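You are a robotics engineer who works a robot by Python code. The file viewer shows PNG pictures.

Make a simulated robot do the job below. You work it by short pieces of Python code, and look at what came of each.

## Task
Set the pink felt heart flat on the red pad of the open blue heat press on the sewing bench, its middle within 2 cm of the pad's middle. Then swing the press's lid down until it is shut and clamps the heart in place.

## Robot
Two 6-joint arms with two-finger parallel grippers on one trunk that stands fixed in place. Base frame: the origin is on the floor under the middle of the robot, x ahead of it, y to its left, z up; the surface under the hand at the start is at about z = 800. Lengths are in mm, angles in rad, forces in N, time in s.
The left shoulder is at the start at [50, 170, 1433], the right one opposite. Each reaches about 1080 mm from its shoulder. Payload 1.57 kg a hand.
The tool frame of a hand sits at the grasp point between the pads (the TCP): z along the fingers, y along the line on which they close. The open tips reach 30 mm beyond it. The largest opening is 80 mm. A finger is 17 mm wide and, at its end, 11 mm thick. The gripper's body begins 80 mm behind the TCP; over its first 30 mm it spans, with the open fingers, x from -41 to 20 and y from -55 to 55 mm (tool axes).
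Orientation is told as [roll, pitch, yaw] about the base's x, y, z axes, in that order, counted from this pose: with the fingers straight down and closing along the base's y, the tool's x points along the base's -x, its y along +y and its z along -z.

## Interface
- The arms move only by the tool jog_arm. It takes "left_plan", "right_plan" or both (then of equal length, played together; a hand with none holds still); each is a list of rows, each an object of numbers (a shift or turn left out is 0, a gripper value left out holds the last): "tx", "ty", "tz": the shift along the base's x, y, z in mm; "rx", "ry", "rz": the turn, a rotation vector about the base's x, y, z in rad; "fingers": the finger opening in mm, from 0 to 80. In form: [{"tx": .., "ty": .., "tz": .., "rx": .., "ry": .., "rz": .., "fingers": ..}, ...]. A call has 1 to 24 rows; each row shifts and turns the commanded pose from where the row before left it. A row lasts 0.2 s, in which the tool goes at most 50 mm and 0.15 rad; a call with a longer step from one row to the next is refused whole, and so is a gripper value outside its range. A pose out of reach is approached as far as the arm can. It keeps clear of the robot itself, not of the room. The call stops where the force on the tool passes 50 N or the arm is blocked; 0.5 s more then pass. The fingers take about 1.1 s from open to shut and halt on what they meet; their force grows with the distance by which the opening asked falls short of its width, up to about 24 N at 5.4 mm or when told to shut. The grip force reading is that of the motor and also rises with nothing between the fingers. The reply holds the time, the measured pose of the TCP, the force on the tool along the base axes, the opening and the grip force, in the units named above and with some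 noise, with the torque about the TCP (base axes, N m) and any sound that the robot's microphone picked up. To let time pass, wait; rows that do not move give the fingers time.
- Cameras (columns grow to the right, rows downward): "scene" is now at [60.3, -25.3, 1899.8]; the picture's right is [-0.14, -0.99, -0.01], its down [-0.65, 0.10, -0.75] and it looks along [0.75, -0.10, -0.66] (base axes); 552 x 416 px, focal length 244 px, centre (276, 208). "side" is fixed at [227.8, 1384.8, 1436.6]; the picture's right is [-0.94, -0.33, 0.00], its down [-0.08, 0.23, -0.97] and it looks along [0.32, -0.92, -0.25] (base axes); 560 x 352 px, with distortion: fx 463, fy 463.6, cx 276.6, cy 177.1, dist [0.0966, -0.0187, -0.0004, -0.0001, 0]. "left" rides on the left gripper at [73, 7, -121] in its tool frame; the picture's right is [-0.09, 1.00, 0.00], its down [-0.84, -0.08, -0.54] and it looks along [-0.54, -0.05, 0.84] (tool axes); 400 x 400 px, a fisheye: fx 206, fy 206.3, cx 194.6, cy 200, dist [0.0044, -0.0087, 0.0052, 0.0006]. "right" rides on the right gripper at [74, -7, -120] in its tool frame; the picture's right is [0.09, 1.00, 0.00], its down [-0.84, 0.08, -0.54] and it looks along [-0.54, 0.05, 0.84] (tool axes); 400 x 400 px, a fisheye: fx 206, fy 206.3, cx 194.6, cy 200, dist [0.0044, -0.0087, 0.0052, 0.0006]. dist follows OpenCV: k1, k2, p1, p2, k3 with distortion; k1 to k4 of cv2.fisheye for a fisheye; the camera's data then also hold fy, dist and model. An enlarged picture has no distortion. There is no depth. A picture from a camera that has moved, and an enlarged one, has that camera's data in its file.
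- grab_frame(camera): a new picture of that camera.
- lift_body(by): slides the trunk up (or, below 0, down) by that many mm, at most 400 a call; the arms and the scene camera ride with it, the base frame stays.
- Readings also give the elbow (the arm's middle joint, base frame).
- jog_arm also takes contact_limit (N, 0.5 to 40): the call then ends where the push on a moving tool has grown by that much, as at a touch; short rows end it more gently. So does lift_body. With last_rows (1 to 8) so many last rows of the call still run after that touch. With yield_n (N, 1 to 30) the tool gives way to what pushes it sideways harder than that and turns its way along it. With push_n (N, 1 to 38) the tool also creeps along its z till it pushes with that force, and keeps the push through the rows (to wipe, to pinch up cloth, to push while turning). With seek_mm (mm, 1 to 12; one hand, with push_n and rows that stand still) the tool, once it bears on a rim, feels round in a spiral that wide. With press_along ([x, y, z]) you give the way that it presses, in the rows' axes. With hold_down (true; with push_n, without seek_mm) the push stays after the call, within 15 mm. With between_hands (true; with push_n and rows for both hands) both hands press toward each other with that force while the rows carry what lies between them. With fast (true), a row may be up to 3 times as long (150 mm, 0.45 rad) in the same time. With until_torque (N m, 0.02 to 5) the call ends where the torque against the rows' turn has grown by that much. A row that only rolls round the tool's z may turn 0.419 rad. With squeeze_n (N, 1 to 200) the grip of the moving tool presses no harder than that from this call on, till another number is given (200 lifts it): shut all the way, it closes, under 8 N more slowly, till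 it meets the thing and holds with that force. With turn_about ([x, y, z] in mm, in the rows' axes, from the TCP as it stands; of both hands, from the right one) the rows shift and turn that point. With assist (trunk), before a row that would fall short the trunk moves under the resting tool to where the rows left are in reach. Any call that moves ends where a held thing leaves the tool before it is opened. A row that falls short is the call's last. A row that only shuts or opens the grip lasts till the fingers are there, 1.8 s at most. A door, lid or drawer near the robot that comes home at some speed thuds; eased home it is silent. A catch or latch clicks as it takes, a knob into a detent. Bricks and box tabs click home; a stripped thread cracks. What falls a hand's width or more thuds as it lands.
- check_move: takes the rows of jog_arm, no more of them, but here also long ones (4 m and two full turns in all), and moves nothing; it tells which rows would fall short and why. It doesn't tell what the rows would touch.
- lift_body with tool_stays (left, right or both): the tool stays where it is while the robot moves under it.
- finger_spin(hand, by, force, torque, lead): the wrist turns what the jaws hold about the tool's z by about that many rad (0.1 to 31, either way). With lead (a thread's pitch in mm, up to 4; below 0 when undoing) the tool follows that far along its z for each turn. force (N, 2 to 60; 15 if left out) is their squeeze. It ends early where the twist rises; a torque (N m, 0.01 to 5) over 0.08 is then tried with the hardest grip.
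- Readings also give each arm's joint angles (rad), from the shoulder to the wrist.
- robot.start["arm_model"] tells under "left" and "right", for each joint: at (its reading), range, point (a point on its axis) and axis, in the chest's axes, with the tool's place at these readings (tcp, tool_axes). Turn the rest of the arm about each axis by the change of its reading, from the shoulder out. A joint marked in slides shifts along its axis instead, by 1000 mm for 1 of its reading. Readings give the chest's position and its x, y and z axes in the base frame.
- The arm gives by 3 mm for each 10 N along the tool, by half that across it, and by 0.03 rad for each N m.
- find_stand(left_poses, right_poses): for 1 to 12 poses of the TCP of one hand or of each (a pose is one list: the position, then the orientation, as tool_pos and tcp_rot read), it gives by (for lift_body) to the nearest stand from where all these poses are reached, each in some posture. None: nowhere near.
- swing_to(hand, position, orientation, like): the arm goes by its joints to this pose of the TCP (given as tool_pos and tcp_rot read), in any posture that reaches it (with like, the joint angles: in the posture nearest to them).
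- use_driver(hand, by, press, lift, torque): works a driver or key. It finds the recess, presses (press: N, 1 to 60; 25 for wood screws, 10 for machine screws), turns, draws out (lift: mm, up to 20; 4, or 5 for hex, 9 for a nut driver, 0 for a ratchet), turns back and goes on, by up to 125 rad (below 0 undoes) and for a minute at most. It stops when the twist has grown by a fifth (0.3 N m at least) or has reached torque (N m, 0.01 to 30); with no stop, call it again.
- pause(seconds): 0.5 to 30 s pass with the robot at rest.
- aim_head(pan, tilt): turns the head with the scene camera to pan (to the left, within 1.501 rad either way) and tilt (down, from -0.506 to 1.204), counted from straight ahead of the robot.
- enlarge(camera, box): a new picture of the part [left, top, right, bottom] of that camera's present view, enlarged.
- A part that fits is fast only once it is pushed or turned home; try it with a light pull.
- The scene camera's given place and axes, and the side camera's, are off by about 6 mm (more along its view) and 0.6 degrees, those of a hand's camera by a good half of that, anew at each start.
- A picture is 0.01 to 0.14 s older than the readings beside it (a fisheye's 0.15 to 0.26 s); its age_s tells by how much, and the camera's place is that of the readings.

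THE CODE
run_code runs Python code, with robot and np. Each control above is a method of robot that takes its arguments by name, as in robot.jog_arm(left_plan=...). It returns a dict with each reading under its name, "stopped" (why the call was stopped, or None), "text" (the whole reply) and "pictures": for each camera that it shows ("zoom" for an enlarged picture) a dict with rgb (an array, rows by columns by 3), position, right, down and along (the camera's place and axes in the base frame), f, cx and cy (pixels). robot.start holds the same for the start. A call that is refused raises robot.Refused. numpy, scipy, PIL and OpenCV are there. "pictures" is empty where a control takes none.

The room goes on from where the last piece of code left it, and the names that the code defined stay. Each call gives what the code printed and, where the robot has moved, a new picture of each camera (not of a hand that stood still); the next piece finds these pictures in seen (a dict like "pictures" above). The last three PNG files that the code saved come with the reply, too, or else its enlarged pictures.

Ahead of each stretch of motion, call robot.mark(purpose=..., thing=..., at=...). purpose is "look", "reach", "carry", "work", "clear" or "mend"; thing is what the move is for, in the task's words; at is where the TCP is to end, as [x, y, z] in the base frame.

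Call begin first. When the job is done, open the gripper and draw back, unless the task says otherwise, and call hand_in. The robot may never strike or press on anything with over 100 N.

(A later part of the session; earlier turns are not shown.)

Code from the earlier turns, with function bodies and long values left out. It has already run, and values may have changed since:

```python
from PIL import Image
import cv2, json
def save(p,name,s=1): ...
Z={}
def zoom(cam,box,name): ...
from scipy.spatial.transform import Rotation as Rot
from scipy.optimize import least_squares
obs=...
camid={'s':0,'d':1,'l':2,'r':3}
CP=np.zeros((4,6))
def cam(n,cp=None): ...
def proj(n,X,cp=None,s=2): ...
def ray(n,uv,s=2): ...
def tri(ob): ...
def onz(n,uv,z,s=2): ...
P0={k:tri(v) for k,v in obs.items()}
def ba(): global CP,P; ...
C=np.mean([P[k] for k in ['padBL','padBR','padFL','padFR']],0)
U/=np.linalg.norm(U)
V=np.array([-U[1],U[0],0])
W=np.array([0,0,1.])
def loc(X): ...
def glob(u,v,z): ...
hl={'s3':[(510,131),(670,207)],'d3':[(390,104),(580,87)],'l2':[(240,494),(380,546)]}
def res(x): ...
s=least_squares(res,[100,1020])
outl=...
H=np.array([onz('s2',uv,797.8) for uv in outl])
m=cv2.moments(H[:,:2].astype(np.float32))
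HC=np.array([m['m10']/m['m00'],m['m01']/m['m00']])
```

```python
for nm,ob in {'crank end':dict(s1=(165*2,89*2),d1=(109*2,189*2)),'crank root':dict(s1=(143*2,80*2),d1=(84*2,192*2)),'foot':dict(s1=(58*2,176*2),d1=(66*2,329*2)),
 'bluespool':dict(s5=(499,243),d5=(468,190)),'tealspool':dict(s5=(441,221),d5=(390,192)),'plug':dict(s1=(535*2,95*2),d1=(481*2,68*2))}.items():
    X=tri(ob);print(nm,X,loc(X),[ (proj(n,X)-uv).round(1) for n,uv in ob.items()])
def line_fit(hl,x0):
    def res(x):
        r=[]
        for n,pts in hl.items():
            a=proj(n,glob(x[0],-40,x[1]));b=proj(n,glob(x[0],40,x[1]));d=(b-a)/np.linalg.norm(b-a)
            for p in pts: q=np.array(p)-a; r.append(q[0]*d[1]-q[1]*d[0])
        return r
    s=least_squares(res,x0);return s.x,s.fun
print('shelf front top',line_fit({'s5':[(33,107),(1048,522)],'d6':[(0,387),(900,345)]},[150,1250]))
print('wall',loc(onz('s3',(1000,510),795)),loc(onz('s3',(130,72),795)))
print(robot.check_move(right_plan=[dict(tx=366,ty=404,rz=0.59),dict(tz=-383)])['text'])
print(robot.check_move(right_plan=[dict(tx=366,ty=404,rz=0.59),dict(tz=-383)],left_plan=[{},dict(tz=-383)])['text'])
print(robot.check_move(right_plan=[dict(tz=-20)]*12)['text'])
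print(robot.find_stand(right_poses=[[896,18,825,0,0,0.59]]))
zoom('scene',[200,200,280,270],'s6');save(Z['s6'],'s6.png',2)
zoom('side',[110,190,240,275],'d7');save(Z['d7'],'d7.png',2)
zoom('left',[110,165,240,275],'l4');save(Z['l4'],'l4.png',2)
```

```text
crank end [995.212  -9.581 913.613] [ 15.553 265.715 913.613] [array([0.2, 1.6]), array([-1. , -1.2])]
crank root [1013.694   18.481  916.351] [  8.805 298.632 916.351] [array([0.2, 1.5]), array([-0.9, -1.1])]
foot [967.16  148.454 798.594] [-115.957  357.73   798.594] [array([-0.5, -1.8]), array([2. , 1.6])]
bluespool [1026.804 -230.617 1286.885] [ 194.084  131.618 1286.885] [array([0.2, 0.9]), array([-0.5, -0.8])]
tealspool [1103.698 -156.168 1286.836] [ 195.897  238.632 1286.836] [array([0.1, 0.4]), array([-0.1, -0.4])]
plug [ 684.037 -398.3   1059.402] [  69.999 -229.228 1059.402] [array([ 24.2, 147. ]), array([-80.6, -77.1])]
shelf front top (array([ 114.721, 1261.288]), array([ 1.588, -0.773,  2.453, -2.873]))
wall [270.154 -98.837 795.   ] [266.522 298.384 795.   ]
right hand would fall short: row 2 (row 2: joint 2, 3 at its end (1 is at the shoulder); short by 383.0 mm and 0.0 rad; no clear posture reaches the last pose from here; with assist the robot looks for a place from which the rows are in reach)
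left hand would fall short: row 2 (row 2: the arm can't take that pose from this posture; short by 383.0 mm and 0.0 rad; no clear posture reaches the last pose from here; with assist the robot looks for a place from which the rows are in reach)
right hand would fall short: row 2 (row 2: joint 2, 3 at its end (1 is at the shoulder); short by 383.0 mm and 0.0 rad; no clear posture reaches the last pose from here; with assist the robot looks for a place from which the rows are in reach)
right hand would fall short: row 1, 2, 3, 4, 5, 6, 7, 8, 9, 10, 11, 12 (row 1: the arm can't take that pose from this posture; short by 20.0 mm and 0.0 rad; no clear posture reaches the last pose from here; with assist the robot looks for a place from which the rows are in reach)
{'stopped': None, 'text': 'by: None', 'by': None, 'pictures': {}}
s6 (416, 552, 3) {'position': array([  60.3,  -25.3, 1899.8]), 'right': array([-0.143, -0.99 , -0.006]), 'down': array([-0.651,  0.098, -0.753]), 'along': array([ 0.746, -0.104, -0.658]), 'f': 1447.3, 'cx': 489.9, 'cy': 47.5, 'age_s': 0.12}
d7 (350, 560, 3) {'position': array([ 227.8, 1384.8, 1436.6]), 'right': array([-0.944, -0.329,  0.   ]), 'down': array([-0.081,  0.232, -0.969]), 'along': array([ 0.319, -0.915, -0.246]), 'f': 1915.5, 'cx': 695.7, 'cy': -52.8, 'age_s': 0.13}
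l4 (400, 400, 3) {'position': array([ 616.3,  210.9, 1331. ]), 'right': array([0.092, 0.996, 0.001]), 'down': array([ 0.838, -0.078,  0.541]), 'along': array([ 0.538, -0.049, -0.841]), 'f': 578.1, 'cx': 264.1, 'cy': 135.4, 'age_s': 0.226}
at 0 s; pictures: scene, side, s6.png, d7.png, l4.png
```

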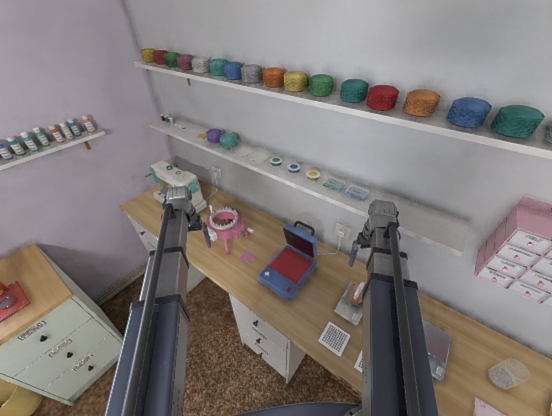

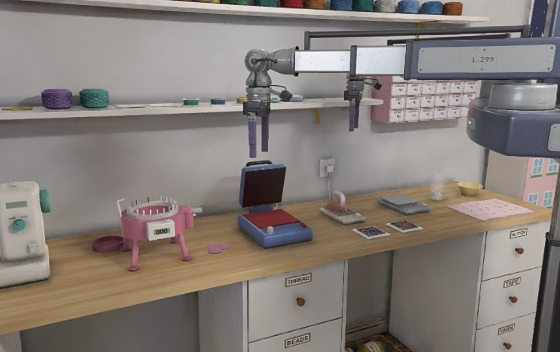

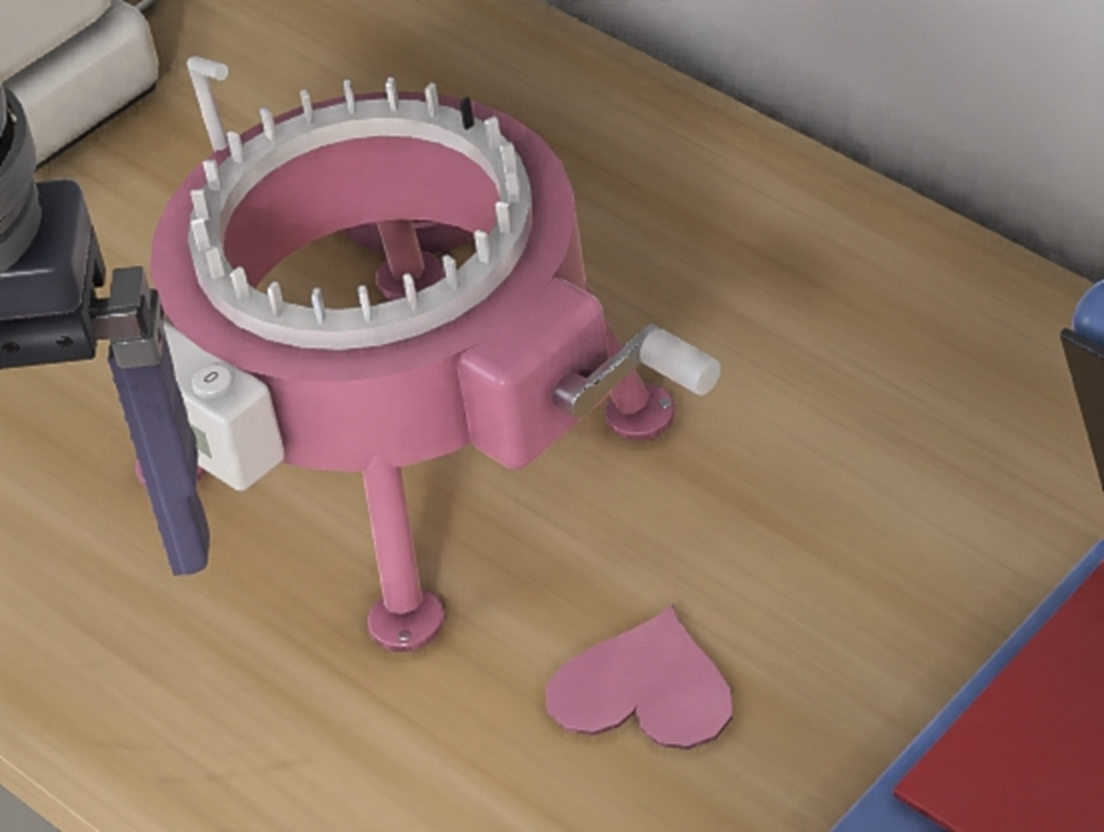

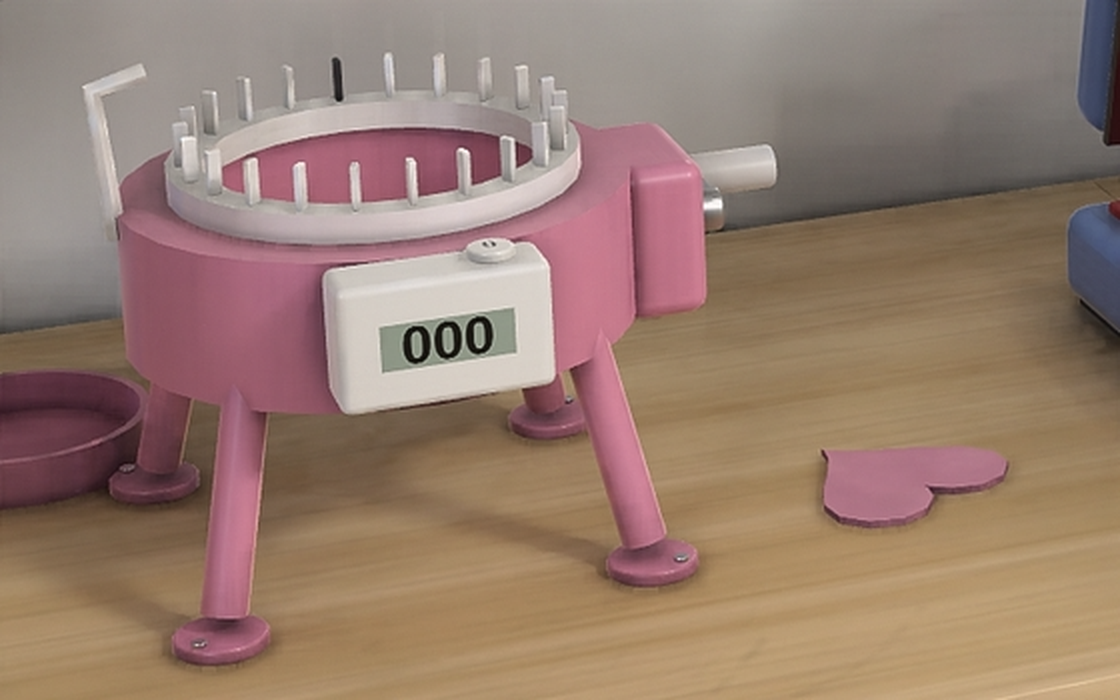

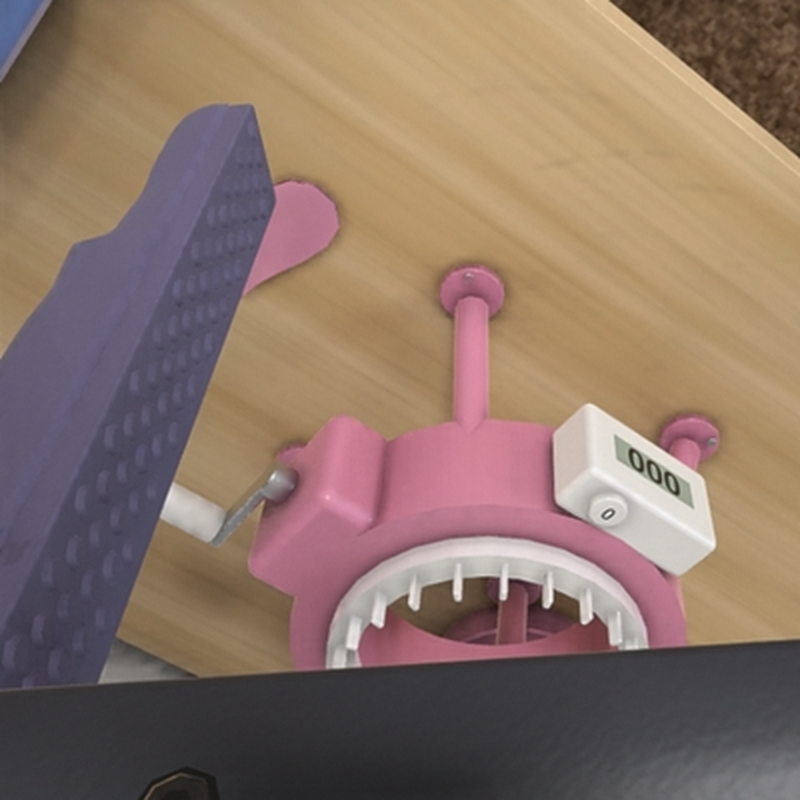

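```python
for z in [808,815,820,825,828,833,840,850,858,880,908,1008,1208]:
    print(z,robot.find_stand(right_poses=[[896,18,z,0,0,0.59]])['by'],robot.find_stand(left_poses=[[896,18,z,0,0,0.59]])['by'],robot.find_stand(right_poses=[[780,-170,z,0,0,-0.78]])['by'])
for dz in [-1,-3,-5,-8,-12,3,6]:
    print(dz,robot.check_move(right_plan=[dict(tz=dz)])['text'])
print(robot.check_move(right_plan=[dict(tx=366,ty=404,rz=0.59)]))
```

```text
808 None None None
815 None None None
820 None None None
825 None None None
828 None None None
833 None None None
840 None None None
850 None None None
858 None None None
880 None None None
908 None None None
1008 None None None
1208 None None None
-1 every row is in reach
-3 every row is in reach
-5 right hand would fall short: row 1 (row 1: the arm can't take that pose from this posture; short by 5.0 mm and 0.0 rad; no clear posture reaches the last pose from here; with assist the robot looks for a place from which the rows are in reach)
-8 right hand would fall short: row 1 (row 1: the arm can't take that pose from this posture; short by 8.0 mm and 0.0 rad; no clear posture reaches the last pose from here; with assist the robot looks for a place from which the rows are in reach)
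-12 right hand would fall short: row 1 (row 1: the arm can't take that pose from this posture; short by 12.0 mm and 0.0 rad; no clear posture reaches the last pose from here; with assist the robot looks for a place from which the rows are in reach)
3 right hand would fall short: row 1 (row 1: the arm can't take that pose from this posture; short by 3.0 mm and 0.0 rad; no clear posture reaches the last pose from here; with assist the robot looks for a place from which the rows are in reach)
6 right hand would fall short: row 1 (row 1: the arm can't take that pose from this posture; short by 6.0 mm and 0.0 rad; no clear posture reaches the last pose from here; it does with the tool turned by [-0.262, 0.0, 0.0] rad about the base axes; with assist the robot looks for a place from which the rows are in reach)
{'stopped': None, 'text': 'every row is in reach', 'every row is in reach': '', 'pictures': {}}
at 0 s; pictures: scene, side
```

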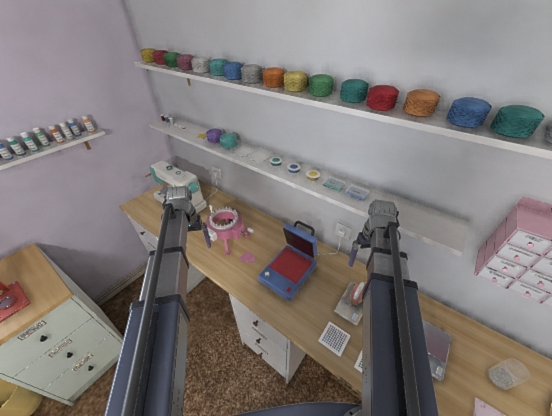

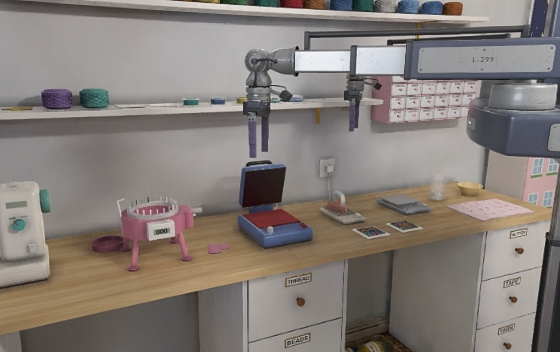

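```python
tt=np.linspace(0,2*np.pi,1441)
HS=np.c_[16*np.sin(tt)**3,13*np.cos(tt)-5*np.cos(2*tt)-2*np.cos(3*tt)-np.cos(4*tt)]
def hpts(x,S=HS):
    ey=np.array([np.cos(x[2]),np.sin(x[2])]);ex=np.array([ey[1],-ey[0]])
    S=np.atleast_2d(S);return x[:2]+x[3]*(S[:,:1]*ex+S[:,1:]*ey)
from scipy.spatial import cKDTree
s=least_squares(lambda x:cKDTree(hpts(x)).query(H[:,:2])[0],[914,35,np.radians(160.8),2.8],x_scale=[1,1,.02,.05],diff_step=1e-4)
HX=s.x;print(HX,np.degrees(HX[2]),np.abs(s.fun).max())
def grasp(HX,phi=np.radians(38),off=8.2):
    n=np.array([np.sin(phi),-np.cos(phi)]);e=np.array([np.cos(phi),np.sin(phi)])
    w=HS@e;q=HS@n;m=np.abs(w-off)<8.5/HX[3]
    c=e*off+n*(q[m].min()+q[m].max())/2
    yaw=HX[2]-np.pi/2-phi if False else None
    g=hpts(HX,c)[0];d=hpts(HX,c-e)[0]-g
    return g,np.arctan2(d[1],d[0]),np.ptp(q[m])*HX[3],c
print(grasp(HX))
print('bench edge',[loc(onz('l4',uv,795)) for uv in [(590,0),(800,175)]],loc(np.array([689.4,204.1,0])))
print('crank box',tri(dict(s6=(497,381),d7=(688,167),l4=(327,497))),'hub',tri(dict(s6=(577,400),d7=(722,208),l4=(272,486))))
print(robot.find_stand(right_poses=[[530.1,-386.5,1207.9,0,0,0]]))
```

```text
[913.967  35.57    2.802   2.821] 160.5493697565517 0.44295996468475474
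(array([912.626,  59.516]), np.float64(-1.2470487503732066), np.float64(47.65139493516283), array([7.847, 3.275]))
bench edge [array([-280.278,  296.695,  795.   ]), array([-278.931,  443.48 ,  795.   ])] [-351.834  200.855    0.   ]
crank box [979.22   84.795 942.028] hub [987.355  51.384 915.77 ]
{'stopped': None, 'text': 'by: None', 'by': None, 'pictures': {}}
at 0 s; pictures: scene, side
```

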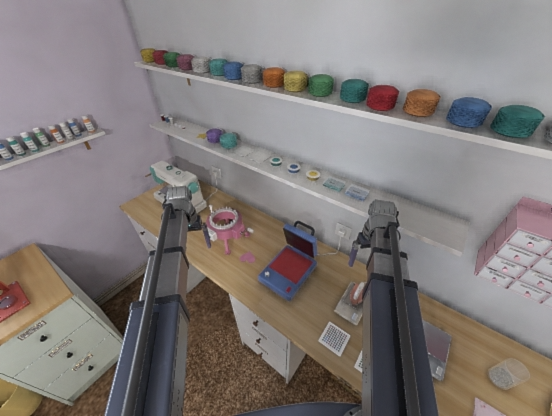

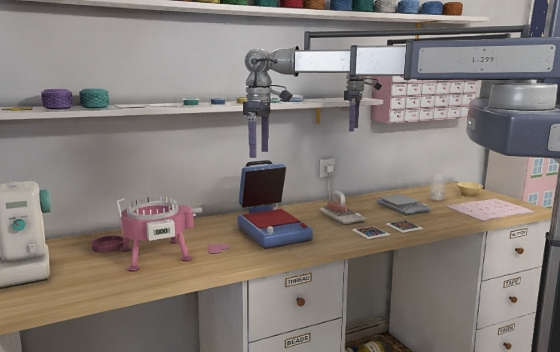

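```python
def grasp(HX,phi=np.radians(37),off=8.5):
    n=np.array([-np.sin(phi),-np.cos(phi)]);e=np.array([-np.cos(phi),np.sin(phi)])
    w=HS@e;q=HS@n;m=np.abs(w-off)<8.5/HX[3]
    c=e*off+n*(q[m].min()+q[m].max())/2
    g=hpts(HX,c)[0];d=hpts(HX,c-e)[0]-g
    return g,np.arctan2(d[1],d[0]),np.ptp(q[m])*HX[3],c
G,GY,GW,Gc=grasp(HX);print(G,GY,GW,Gc)
last=robot.start
def pose(r=None):
    r=r or last; return np.array(r['right_tool_pos'],float),Rot.from_euler('xyz',r['right_tcp_rot'])
def rows_from(ps,Rs,fs=None):
    rows=[]
    for i in range(1,len(ps)):
        d=ps[i]-ps[i-1];w=(Rs[i]*Rs[i-1].inv()).as_rotvec()
        row=dict(zip(['tx','ty','tz','rx','ry','rz'],map(float,np.r_[d,w])))
        if fs is not None and fs[i] is not None: row['fingers']=float(fs[i])
        rows.append(row)
    return rows
def ease(n,k=3):
    v=np.minimum(np.minimum(np.arange(1,n+1),np.arange(n,0,-1))/k,1);return np.r_[0,np.cumsum(v)/v.sum()]
def line(p0,R0,p1,R1,n,f=None,k=3):
    s=ease(n,k);w=(R1*R0.inv()).as_rotvec()
    return rows_from([p0+(p1-p0)*t for t in s],[Rot.from_rotvec(w*t)*R0 for t in s],None if f is None else [f]*(n+1))
def show(r):
    global last; last=r
    print('stopped',r['stopped'],{k:r[k] for k in r if k.startswith('right_') or k in('time_s','left_tool_pos','left_contact_force','chest position') or 'sound' in k})
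p0,R0=pose()
p1=np.r_[G,p0[2]];R1=Rot.from_euler('z',GY)
rows=line(p0,R0,p1,R1,14,f=68)
print(robot.check_move(right_plan=rows)['text'])
robot.mark(purpose='reach',thing='pink felt heart',at=[float(G[0]),float(G[1]),825.5])
r=robot.jog_arm(right_plan=rows);print(r['text']);last=r
if r['stopped'] is None:
    r=robot.lift_body(by=-350);print(r['text']);last=r
```

```text
[897.294  17.333] 0.5855469642208427 47.78972870627131 [-8.065  3.421]
every row is in reach
time_s: 3.4
left_tool_pos: [689.6, 203.9, 1209.8]
left_tcp_rot: [0.001, 0.002, 0.001]
left_contact_force: [0.7, 1.0, 0.0]
left_wrist_torque: [-0.02, -0.02, 0.0]
left_gripper_width: 80.0
left_grip_force: 0.0
left_joint angles: [0.066, 0.0, 0.108, 0.124, 0.003, -1.566, -0.066]
left_elbow: [578.5, 204.6, 1435.3]
right_tool_pos: [899.5, 18.8, 1207.6]
right_tcp_rot: [-0.005, -0.004, 0.587]
right_contact_force: [0.4, 0.6, 0.1]
right_wrist_torque: [-0.03, 0.02, 0.0]
right_gripper_width: 68.2
right_grip_force: 0.1
right_joint angles: [-0.232, 0.0, 0.23, 0.23, -0.012, -1.56, -0.354]
right_elbow: [793.2, 2.9, 1431.4]
right joints allow a turn about the tool's z of: [3.316, -2.618]
trunk travel left (down, up): [-938.0, 32.0]
chest position: [9.3, -10.0, 1433.3]
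chest axes: [[1.0, 0.0001, -0.0069], [0.0, 1.0, 0.0061], [0.0069, -0.0061, 1.0]]
head pan, tilt: [-0.143, 0.71]
time_s: 7.7
left_tool_pos: [689.3, 202.8, 860.2]
left_tcp_rot: [0.001, 0.002, 0.001]
left_contact_force: [-0.2, 0.1, -1.0]
left_wrist_torque: [-0.02, 0.0, 0.05]
left_gripper_width: 80.0
left_grip_force: 0.1
left_joint angles: [0.063, 0.0, 0.108, 0.124, 0.003, -1.566, -0.063]
left_elbow: [582.7, 204.8, 1083.2]
right_tool_pos: [899.9, 17.7, 857.8]
right_tcp_rot: [-0.002, -0.002, 0.584]
right_contact_force: [0.3, 0.6, 0.3]
right_wrist_torque: [0.01, 0.01, 0.0]
right_gripper_width: 68.2
right_grip_force: 0.0
right_joint angles: [-0.229, 0.0, 0.232, 0.232, -0.009, -1.562, -0.356]
right_elbow: [795.9, 3.1, 1085.7]
trunk travel left (down, up): [-588.0, 382.0]
chest position: [8.1, -6.7, 1085.2]
chest axes: [[1.0, 0.0, -0.007], [0.0, 1.0, 0.0061], [0.007, -0.0061, 1.0]]
head pan, tilt: [-0.143, 0.71]
at 8 s; pictures: scene, right, left, side
```

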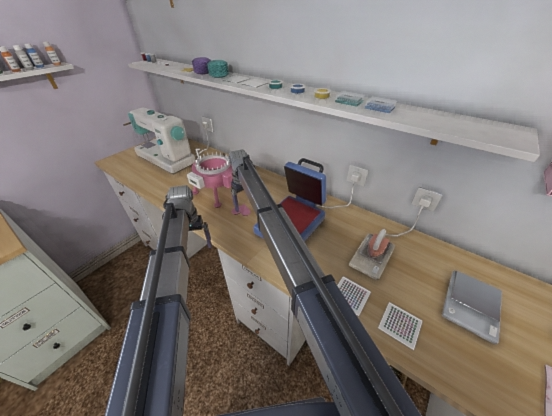

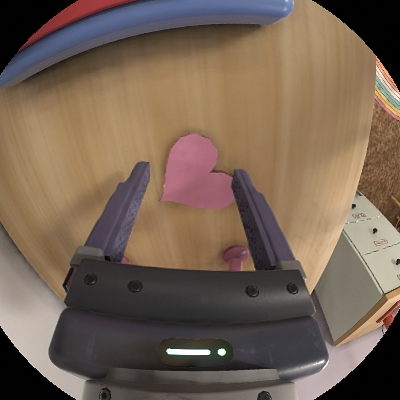

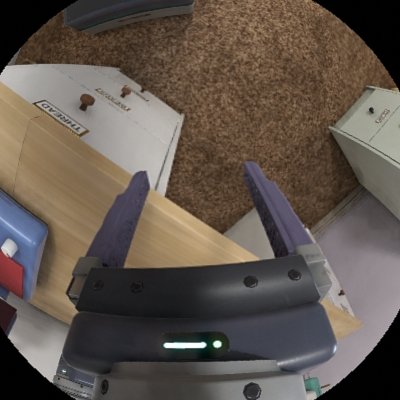

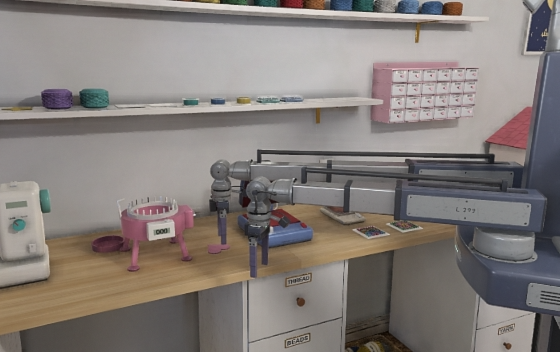

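```python
zoom('right',[125,110,255,240],'r2')
zoom('side',[190,222,250,262],'d8')
zoom('scene',[222,188,262,220],'s7')
from PIL import ImageDraw
def finger_pts(p,R,w,z=30):
    M=R.as_matrix()@np.diag([-1,1,-1.]);out=[]
    for sg in(-1,1):
        out.append(np.array([p+M@np.array([x,sg*y,z]) for x,y in [(-8.5,w/2),(8.5,w/2),(8.5,w/2+11),(-8.5,w/2+11),(-8.5,w/2)]]))
    return out
def overlay(n,curves):
    im=Image.fromarray(Z[n]['rgb']);im=im.resize((im.width*2,im.height*2),Image.LANCZOS);d=ImageDraw.Draw(im)
    for c in curves: d.line([tuple(q) for q in proj(n,c)],fill=(0,255,0),width=1)
    im.save(n+'.png')
p,R=pose()
for n in['r2','d8','s7']: overlay(n,[np.c_[hpts(HX),np.full(len(HS),797.8)]]+finger_pts(p,R,68.2))
```

```text
r2 (400, 400, 3) {'position': array([841.2, -26.9, 977.8]), 'right': array([-0.627,  0.779, -0.003]), 'down': array([0.653, 0.527, 0.544]), 'along': array([ 0.426,  0.339, -0.839]), 'f': 571.8, 'cx': 215.1, 'cy': 280.4, 'age_s': 0.207}
d8 (350, 560, 3) {'position': array([ 227.8, 1384.8, 1436.6]), 'right': array([-0.944, -0.329,  0.   ]), 'down': array([-0.081,  0.232, -0.969]), 'along': array([ 0.319, -0.915, -0.246]), 'f': 4068.4, 'cx': 775.5, 'cy': -392.8, 'age_s': 0.136}
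s7 (416, 552, 3) {'position': array([  58.9,  -22.2, 1549.7]), 'right': array([-0.143, -0.99 , -0.005]), 'down': array([-0.651,  0.098, -0.752]), 'along': array([ 0.745, -0.104, -0.659]), 'f': 3166.0, 'cx': 718.0, 'cy': 260.0, 'age_s': 0.126}
at 8 s; pictures: r2.png, d8.png, s7.png
```

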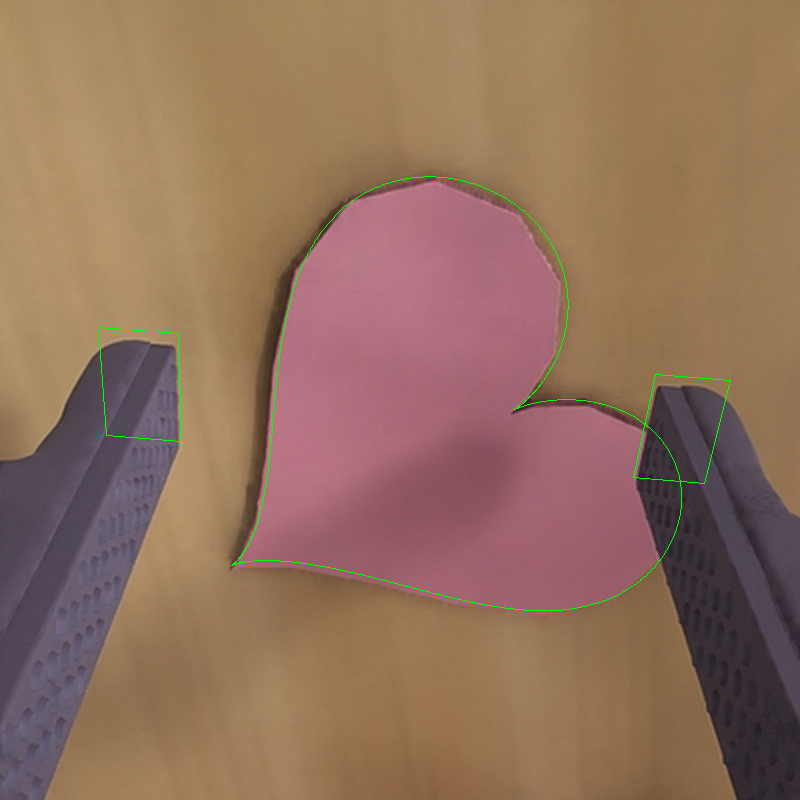

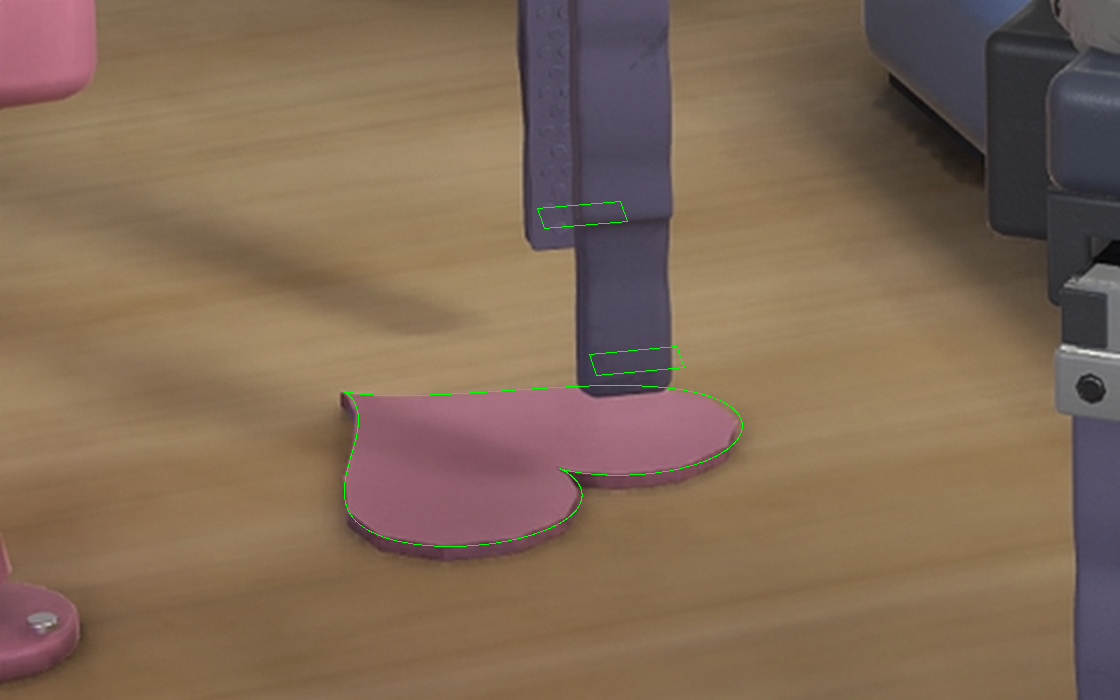

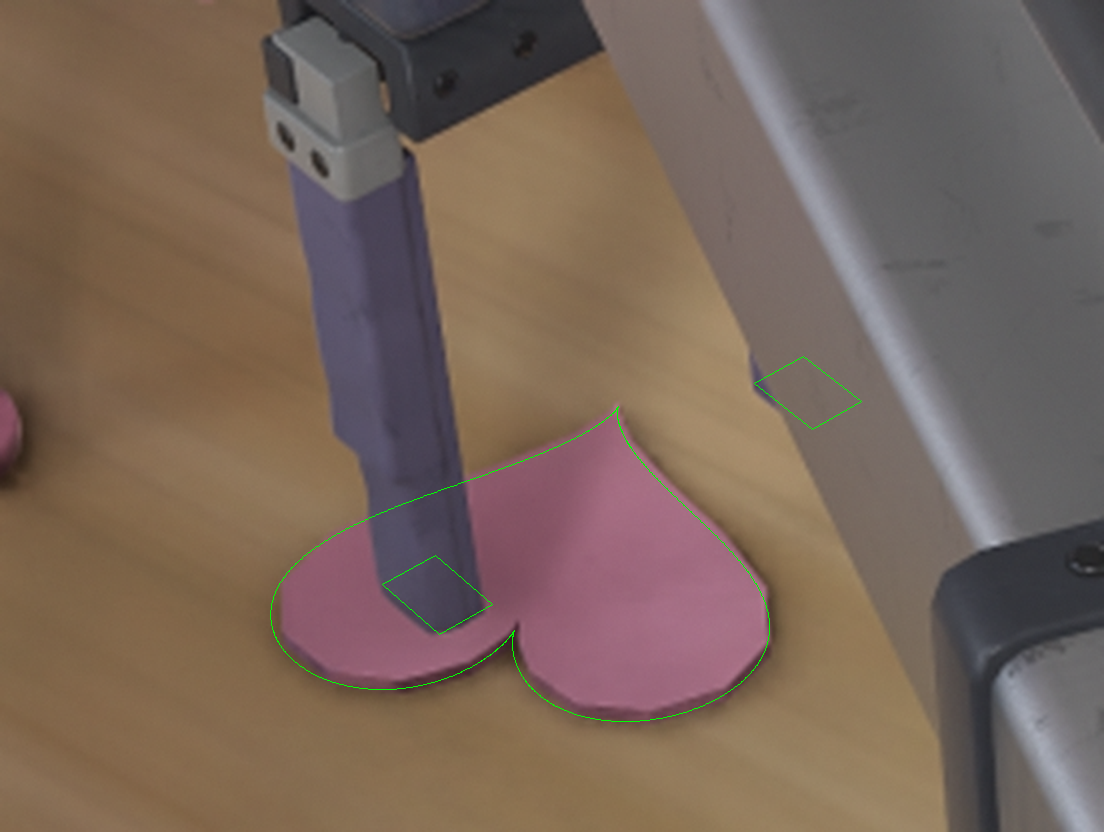

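```python
def tp(p,R,x): return np.asarray(p)+R.as_matrix()@np.diag([-1,1,-1.])@np.asarray(x,float)
p,R=pose();I=Rot.identity()
known=[('d8',tp(p,R,[0,44.1,30]),(628,394),4),('d8',tp(p,R,[-8,-34.1,30]),(531,249),4),
('r2',tp(p,R,[0,-34.1,30]),(177.5,396),4),('r2',tp(p,R,[0,34.1,30]),(647.5,433),4),('s7',tp(p,R,[0,44.6,30]),(408,613),4),
('d6',tp([689.4,204.1,1210.2],I,[0,50,30]),(436,657),2),('d6',tp([689.4,204.1,1210.2],I,[0,-40,30]),(503,625),2),('d6',tp([530.1,-386.5,1207.9],I,[0,50,30]),(992,508),2)]
obs['notch'].update(r2=(511,413),s7=(517,622),d8=(558,468));obs['tip'].update(r2=(230,569),s7=(618,402),d8=(341,392))
def ba():
    global CP,P
    keys=list(obs)
    def res(x):
        cp=x[:24].reshape(4,6); X=dict(zip(keys,x[24:].reshape(-1,3))); r=[]
        for k in keys:
            for n,uv in obs[k].items():
                sg=np.hypot(1.5,0.5*2*Z[n]['f']/np.linalg.norm(P[k]-Z[n]['position']))
                r+=list((proj(n,X[k],cp)-uv)/sg)
        for n,Xk,uv,sg in known: r+=list((proj(n,Xk,cp)-uv)/sg)
        for i,sc in enumerate([1,1,.55,.55]):
            r+=list(cp[i,:3]/(np.array([3.5,3.5,6])*sc))+list(cp[i,3:]/(0.006*sc))
        zs=np.array([X[k][2] for k in ['padBL','padBR','padFL','padFR']]); r+=list((zs-zs.mean())/0.2)
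        r+=[(X['plTL'][2]-X['plTR'][2])/.3,(X['plBL'][2]-X['plBR'][2])/.3,(X['notch'][2]-X['tip'][2])/.3]
        return np.array(r)
    x0=np.r_[CP.ravel(),np.concatenate([tri(obs[k]) for k in keys])]
    s=least_squares(res,x0,x_scale='jac'); CP=s.x[:24].reshape(4,6); P=dict(zip(keys,s.x[24:].reshape(-1,3)))
    print('cost',s.cost,len(s.fun)); print(CP)
    for k in P: print(k,P[k])
    for n,Xk,uv,sg in known: print(n,proj(n,Xk)-uv)
ba()
d=(P['notch']-P['tip'])[:2];ang=np.arctan2(d[1],d[0]);sc=np.linalg.norm(d)/22
HX=np.r_[P['tip'][:2]+d*17/22,ang,sc];print(HX,grasp(HX))
zt=P['tip'][2]
overlay('r2',[np.c_[hpts(HX),np.full(len(HS),zt)]]+finger_pts(np.r_[p[:2],zt+30],R,68.2))
```

```text
cost 33.40271826247748 161
[[-5.054  3.332 -1.492 -0.    -0.008  0.003]
 [-3.881  0.321  4.011  0.     0.004 -0.007]
 [-2.759  0.314 -0.298  0.    -0.004  0.003]
 [-0.14   0.55  -2.472 -0.008  0.005  0.005]]
padBL [ 910.236 -183.719  853.142]
padBR [ 791.387 -303.149  853.23 ]
padFL [798.961 -72.142 853.186]
padFR [ 679.752 -191.582  853.159]
plTL [ 884.248 -157.845 1033.342]
plTR [ 765.25  -277.091 1033.482]
plBL [ 911.885 -186.556  881.348]
plBR [ 793.661 -305.242  881.401]
notch [899.151  38.338 801.916]
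tip [957.02   18.337 801.884]
knob [751.399 -58.898 865.26 ]
hbL [ 892.949 -217.082  871.264]
hbR [ 822.106 -284.733  872.178]
seam [612.58   23.745 799.086]
d8 [ 2.355 -2.036]
d8 [ 4.927 -0.178]
r2 [ 2.974 -1.292]
r2 [-5.045 -1.182]
s7 [-0.94   0.023]
d6 [-2.429  0.475]
d6 [-2.658 -1.591]
d6 [-0.052  0.124]
[912.303  33.793   2.809   2.783] (array([895.972,  15.688]), np.float64(0.592249209087003), np.float64(47.155776465549465), array([-8.065,  3.421]))
at 8 s; pictures: r2.png
```

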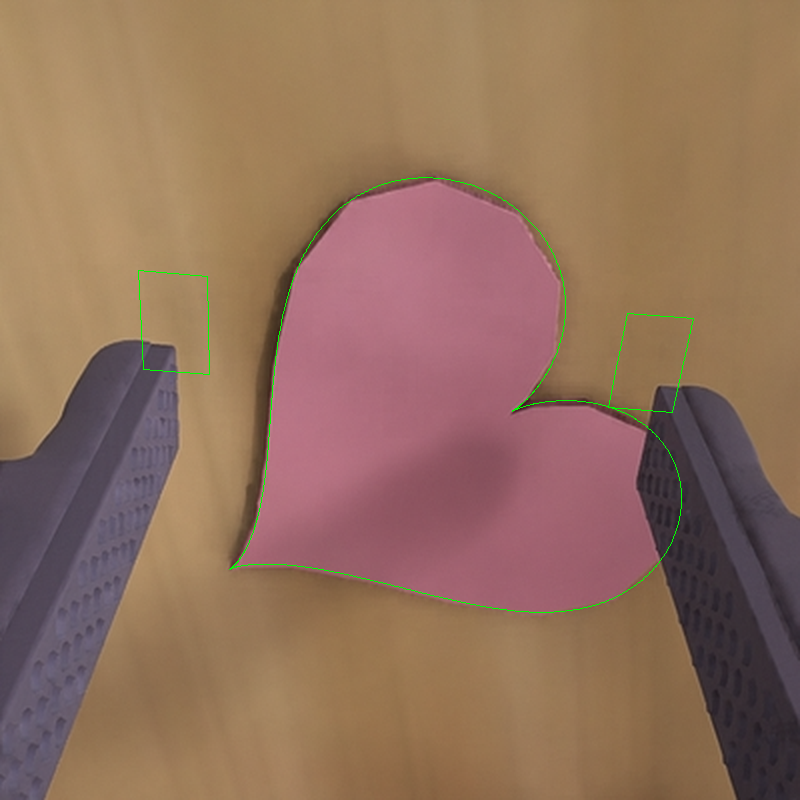

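```python
G,GY,GW,Gc=grasp(HX)
robot.mark(purpose='reach',thing='pink felt heart',at=[895.5,15.4,829.0])
r=robot.jog_arm(right_plan=[dict(tx=-4.4,ty=-2.3)]);show(r)
p,R=pose()
if np.linalg.norm(p[:2]-G)<3.5:
    r=robot.lift_body(by=float(828.7-p[2]),contact_limit=3);print(r['text']);last=r
zoom('right',[125,110,255,240],'r3')
zoom('side',[190,222,250,262],'d9')
for n in['r3','d9']: overlay(n,[])
```

```text
stopped None {'time_s': 8.3, 'left_tool_pos': [689.3, 202.7, 860.5], 'left_contact_force': [-0.3, -0.3, 0.2], 'right_tool_pos': [896.0, 17.4, 858.6], 'right_tcp_rot': [-0.002, -0.002, 0.584], 'right_contact_force': [1.0, 0.1, 0.1], 'right_wrist_torque': [0.01, -0.01, 0.01], 'right_gripper_width': 68.2, 'right_grip_force': 0.1, 'right_joint angles': [-0.227, 0.0, 0.23, 0.23, -0.009, -1.56, -0.358], 'right_elbow': [790.8, 1.8, 1081.6], 'chest position': [8.0, -6.7, 1085.4]}
time_s: 10.6
left_tool_pos: [688.0, 202.9, 836.3]
left_tcp_rot: [0.003, 0.002, 0.001]
left_contact_force: [0.5, 0.1, -0.9]
left_wrist_torque: [0.0, 0.0, 0.0]
left_gripper_width: 80.0
left_grip_force: 0.1
left_joint angles: [0.063, 0.0, 0.108, 0.124, 0.003, -1.566, -0.063]
left_elbow: [579.9, 205.1, 1058.4]
right_tool_pos: [895.6, 15.3, 833.3]
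right_tcp_rot: [-0.002, -0.002, 0.584]
right_contact_force: [0.5, 0.6, 0.7]
right_wrist_torque: [-0.03, -0.01, 0.0]
right_gripper_width: 68.2
right_grip_force: 0.1
right_joint angles: [-0.225, 0.0, 0.23, 0.23, -0.009, -1.562, -0.36]
right_elbow: [786.7, 2.5, 1054.9]
trunk travel left (down, up): [-564.0, 406.0]
chest position: [8.1, -6.1, 1059.1]
chest axes: [[1.0, 0.0001, -0.0068], [0.0, 1.0, 0.0062], [0.0068, -0.0062, 1.0]]
head pan, tilt: [-0.143, 0.71]
stopped: the force on the tool changed by as much as was asked; the commanded pose is now the measured one
r3 (400, 400, 3) {'position': array([837.1, -30.5, 953.4]), 'right': array([-0.628,  0.778, -0.002]), 'down': array([0.652, 0.527, 0.545]), 'along': array([ 0.426,  0.341, -0.838]), 'f': 571.8, 'cx': 215.1, 'cy': 280.4, 'age_s': 0.202}
d9 (350, 560, 3) {'position': array([ 227.8, 1384.8, 1436.6]), 'right': array([-0.944, -0.329,  0.   ]), 'down': array([-0.081,  0.232, -0.969]), 'along': array([ 0.319, -0.915, -0.246]), 'f': 4068.4, 'cx': 775.5, 'cy': -392.8, 'age_s': 0.131}
at 11 s; pictures: scene, right, left, side, r3.png, d9.png
```

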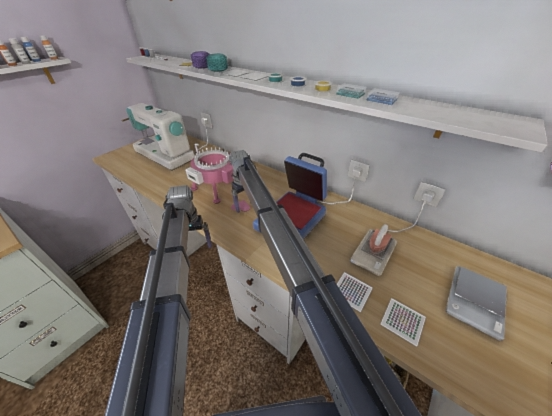

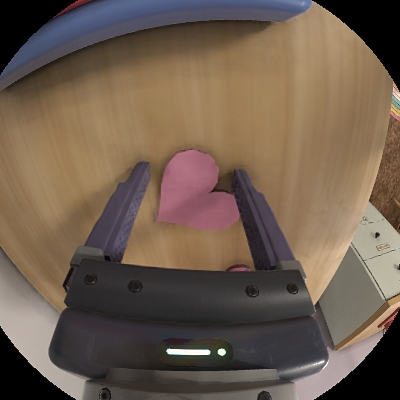

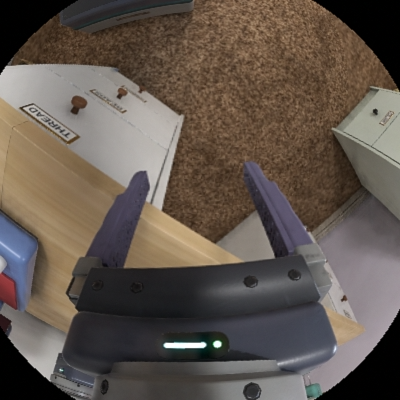

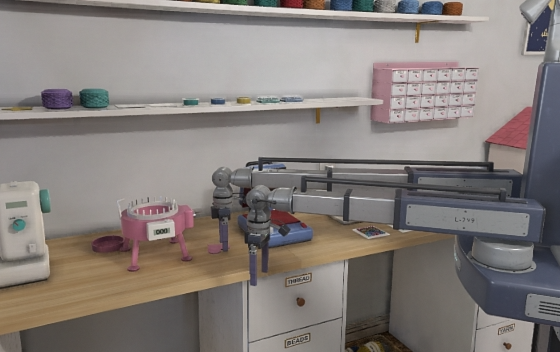

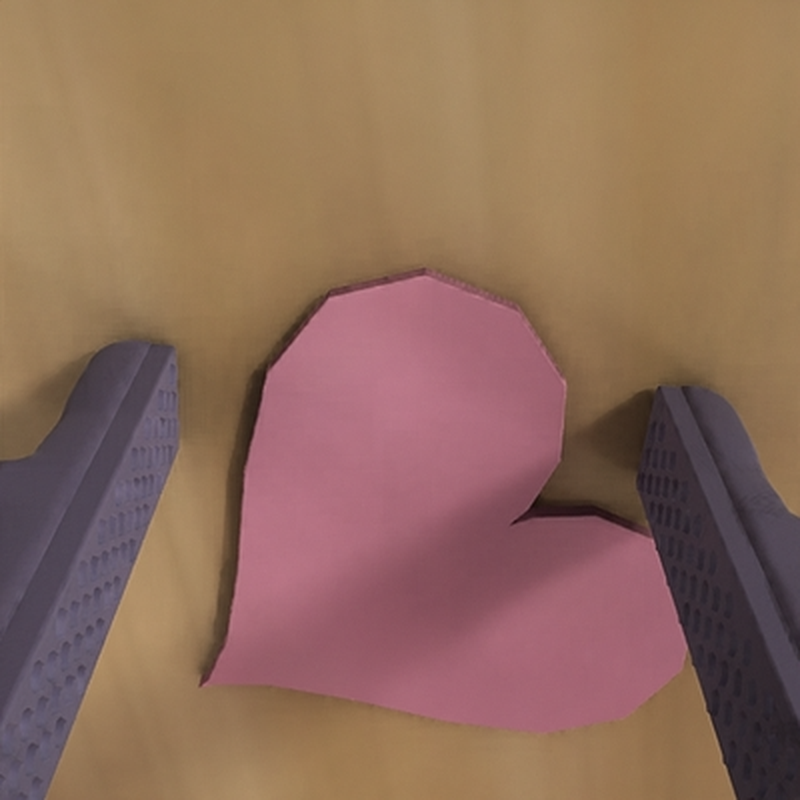

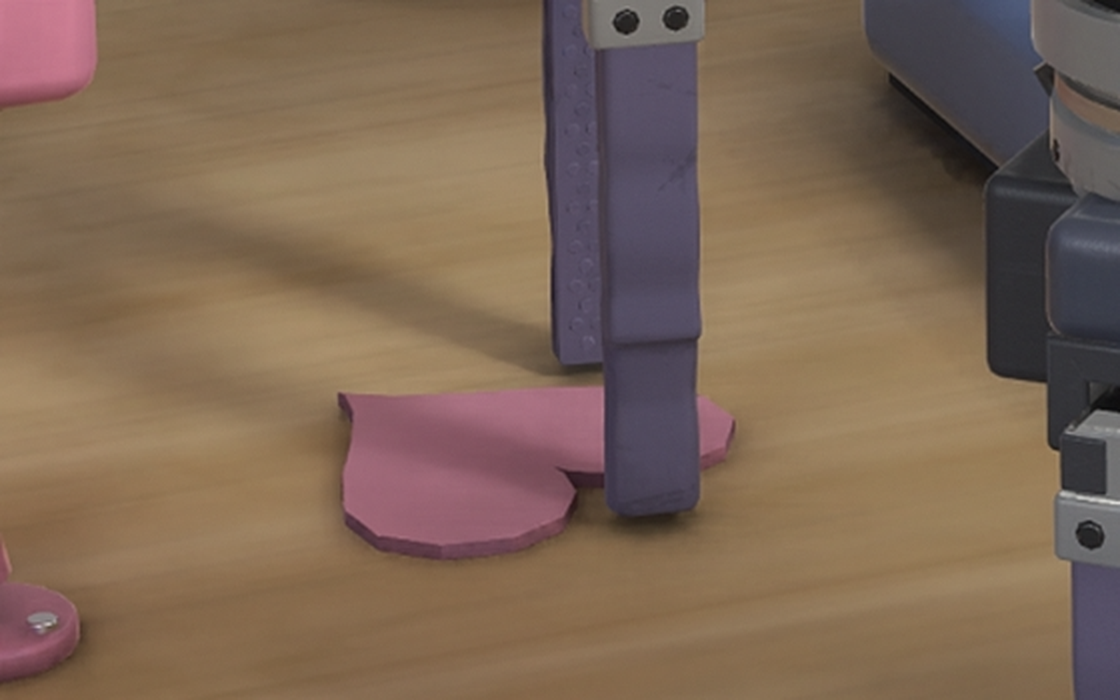

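```python
r=robot.lift_body(by=-4.0);print(r['text']);last=r
zoom('right',[125,110,255,240],'r4')
zoom('side',[190,222,250,262],'d10')
for n in['r4','d10']: overlay(n,[])
```

```text
time_s: 11.2
left_tool_pos: [688.5, 203.2, 832.4]
left_tcp_rot: [0.001, 0.002, 0.001]
left_contact_force: [0.0, -0.7, 0.1]
left_wrist_torque: [0.01, 0.01, -0.01]
left_gripper_width: 80.0
left_grip_force: 0.1
left_joint angles: [0.063, 0.0, 0.108, 0.124, 0.003, -1.566, -0.063]
left_elbow: [581.7, 203.8, 1053.5]
right_tool_pos: [896.0, 15.6, 829.9]
right_tcp_rot: [0.001, -0.003, 0.585]
right_contact_force: [1.1, -0.6, 6.8]
right_wrist_torque: [0.16, 0.14, 0.0]
right_gripper_width: 67.6
right_grip_force: 0.0
right_joint angles: [-0.225, 0.0, 0.23, 0.23, -0.007, -1.562, -0.36]
right_elbow: [791.4, 3.7, 1054.3]
trunk travel left (down, up): [-560.0, 410.0]
chest position: [7.0, -6.7, 1055.2]
chest axes: [[1.0, 0.0, -0.0064], [0.0, 1.0, 0.0062], [0.0064, -0.0062, 1.0]]
head pan, tilt: [-0.143, 0.71]
r4 (400, 400, 3) {'position': array([837.8, -29.8, 950.1]), 'right': array([-0.626,  0.78 , -0.002]), 'down': array([0.653, 0.525, 0.545]), 'along': array([ 0.426,  0.34 , -0.838]), 'f': 571.8, 'cx': 215.1, 'cy': 280.4, 'age_s': 0.197}
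d10 (350, 560, 3) {'position': array([ 227.8, 1384.8, 1436.6]), 'right': array([-0.944, -0.329,  0.   ]), 'down': array([-0.081,  0.232, -0.969]), 'along': array([ 0.319, -0.915, -0.246]), 'f': 4068.4, 'cx': 775.5, 'cy': -392.8, 'age_s': 0.126}
at 11 s; pictures: scene, right, left, side, r4.png, d10.png
```

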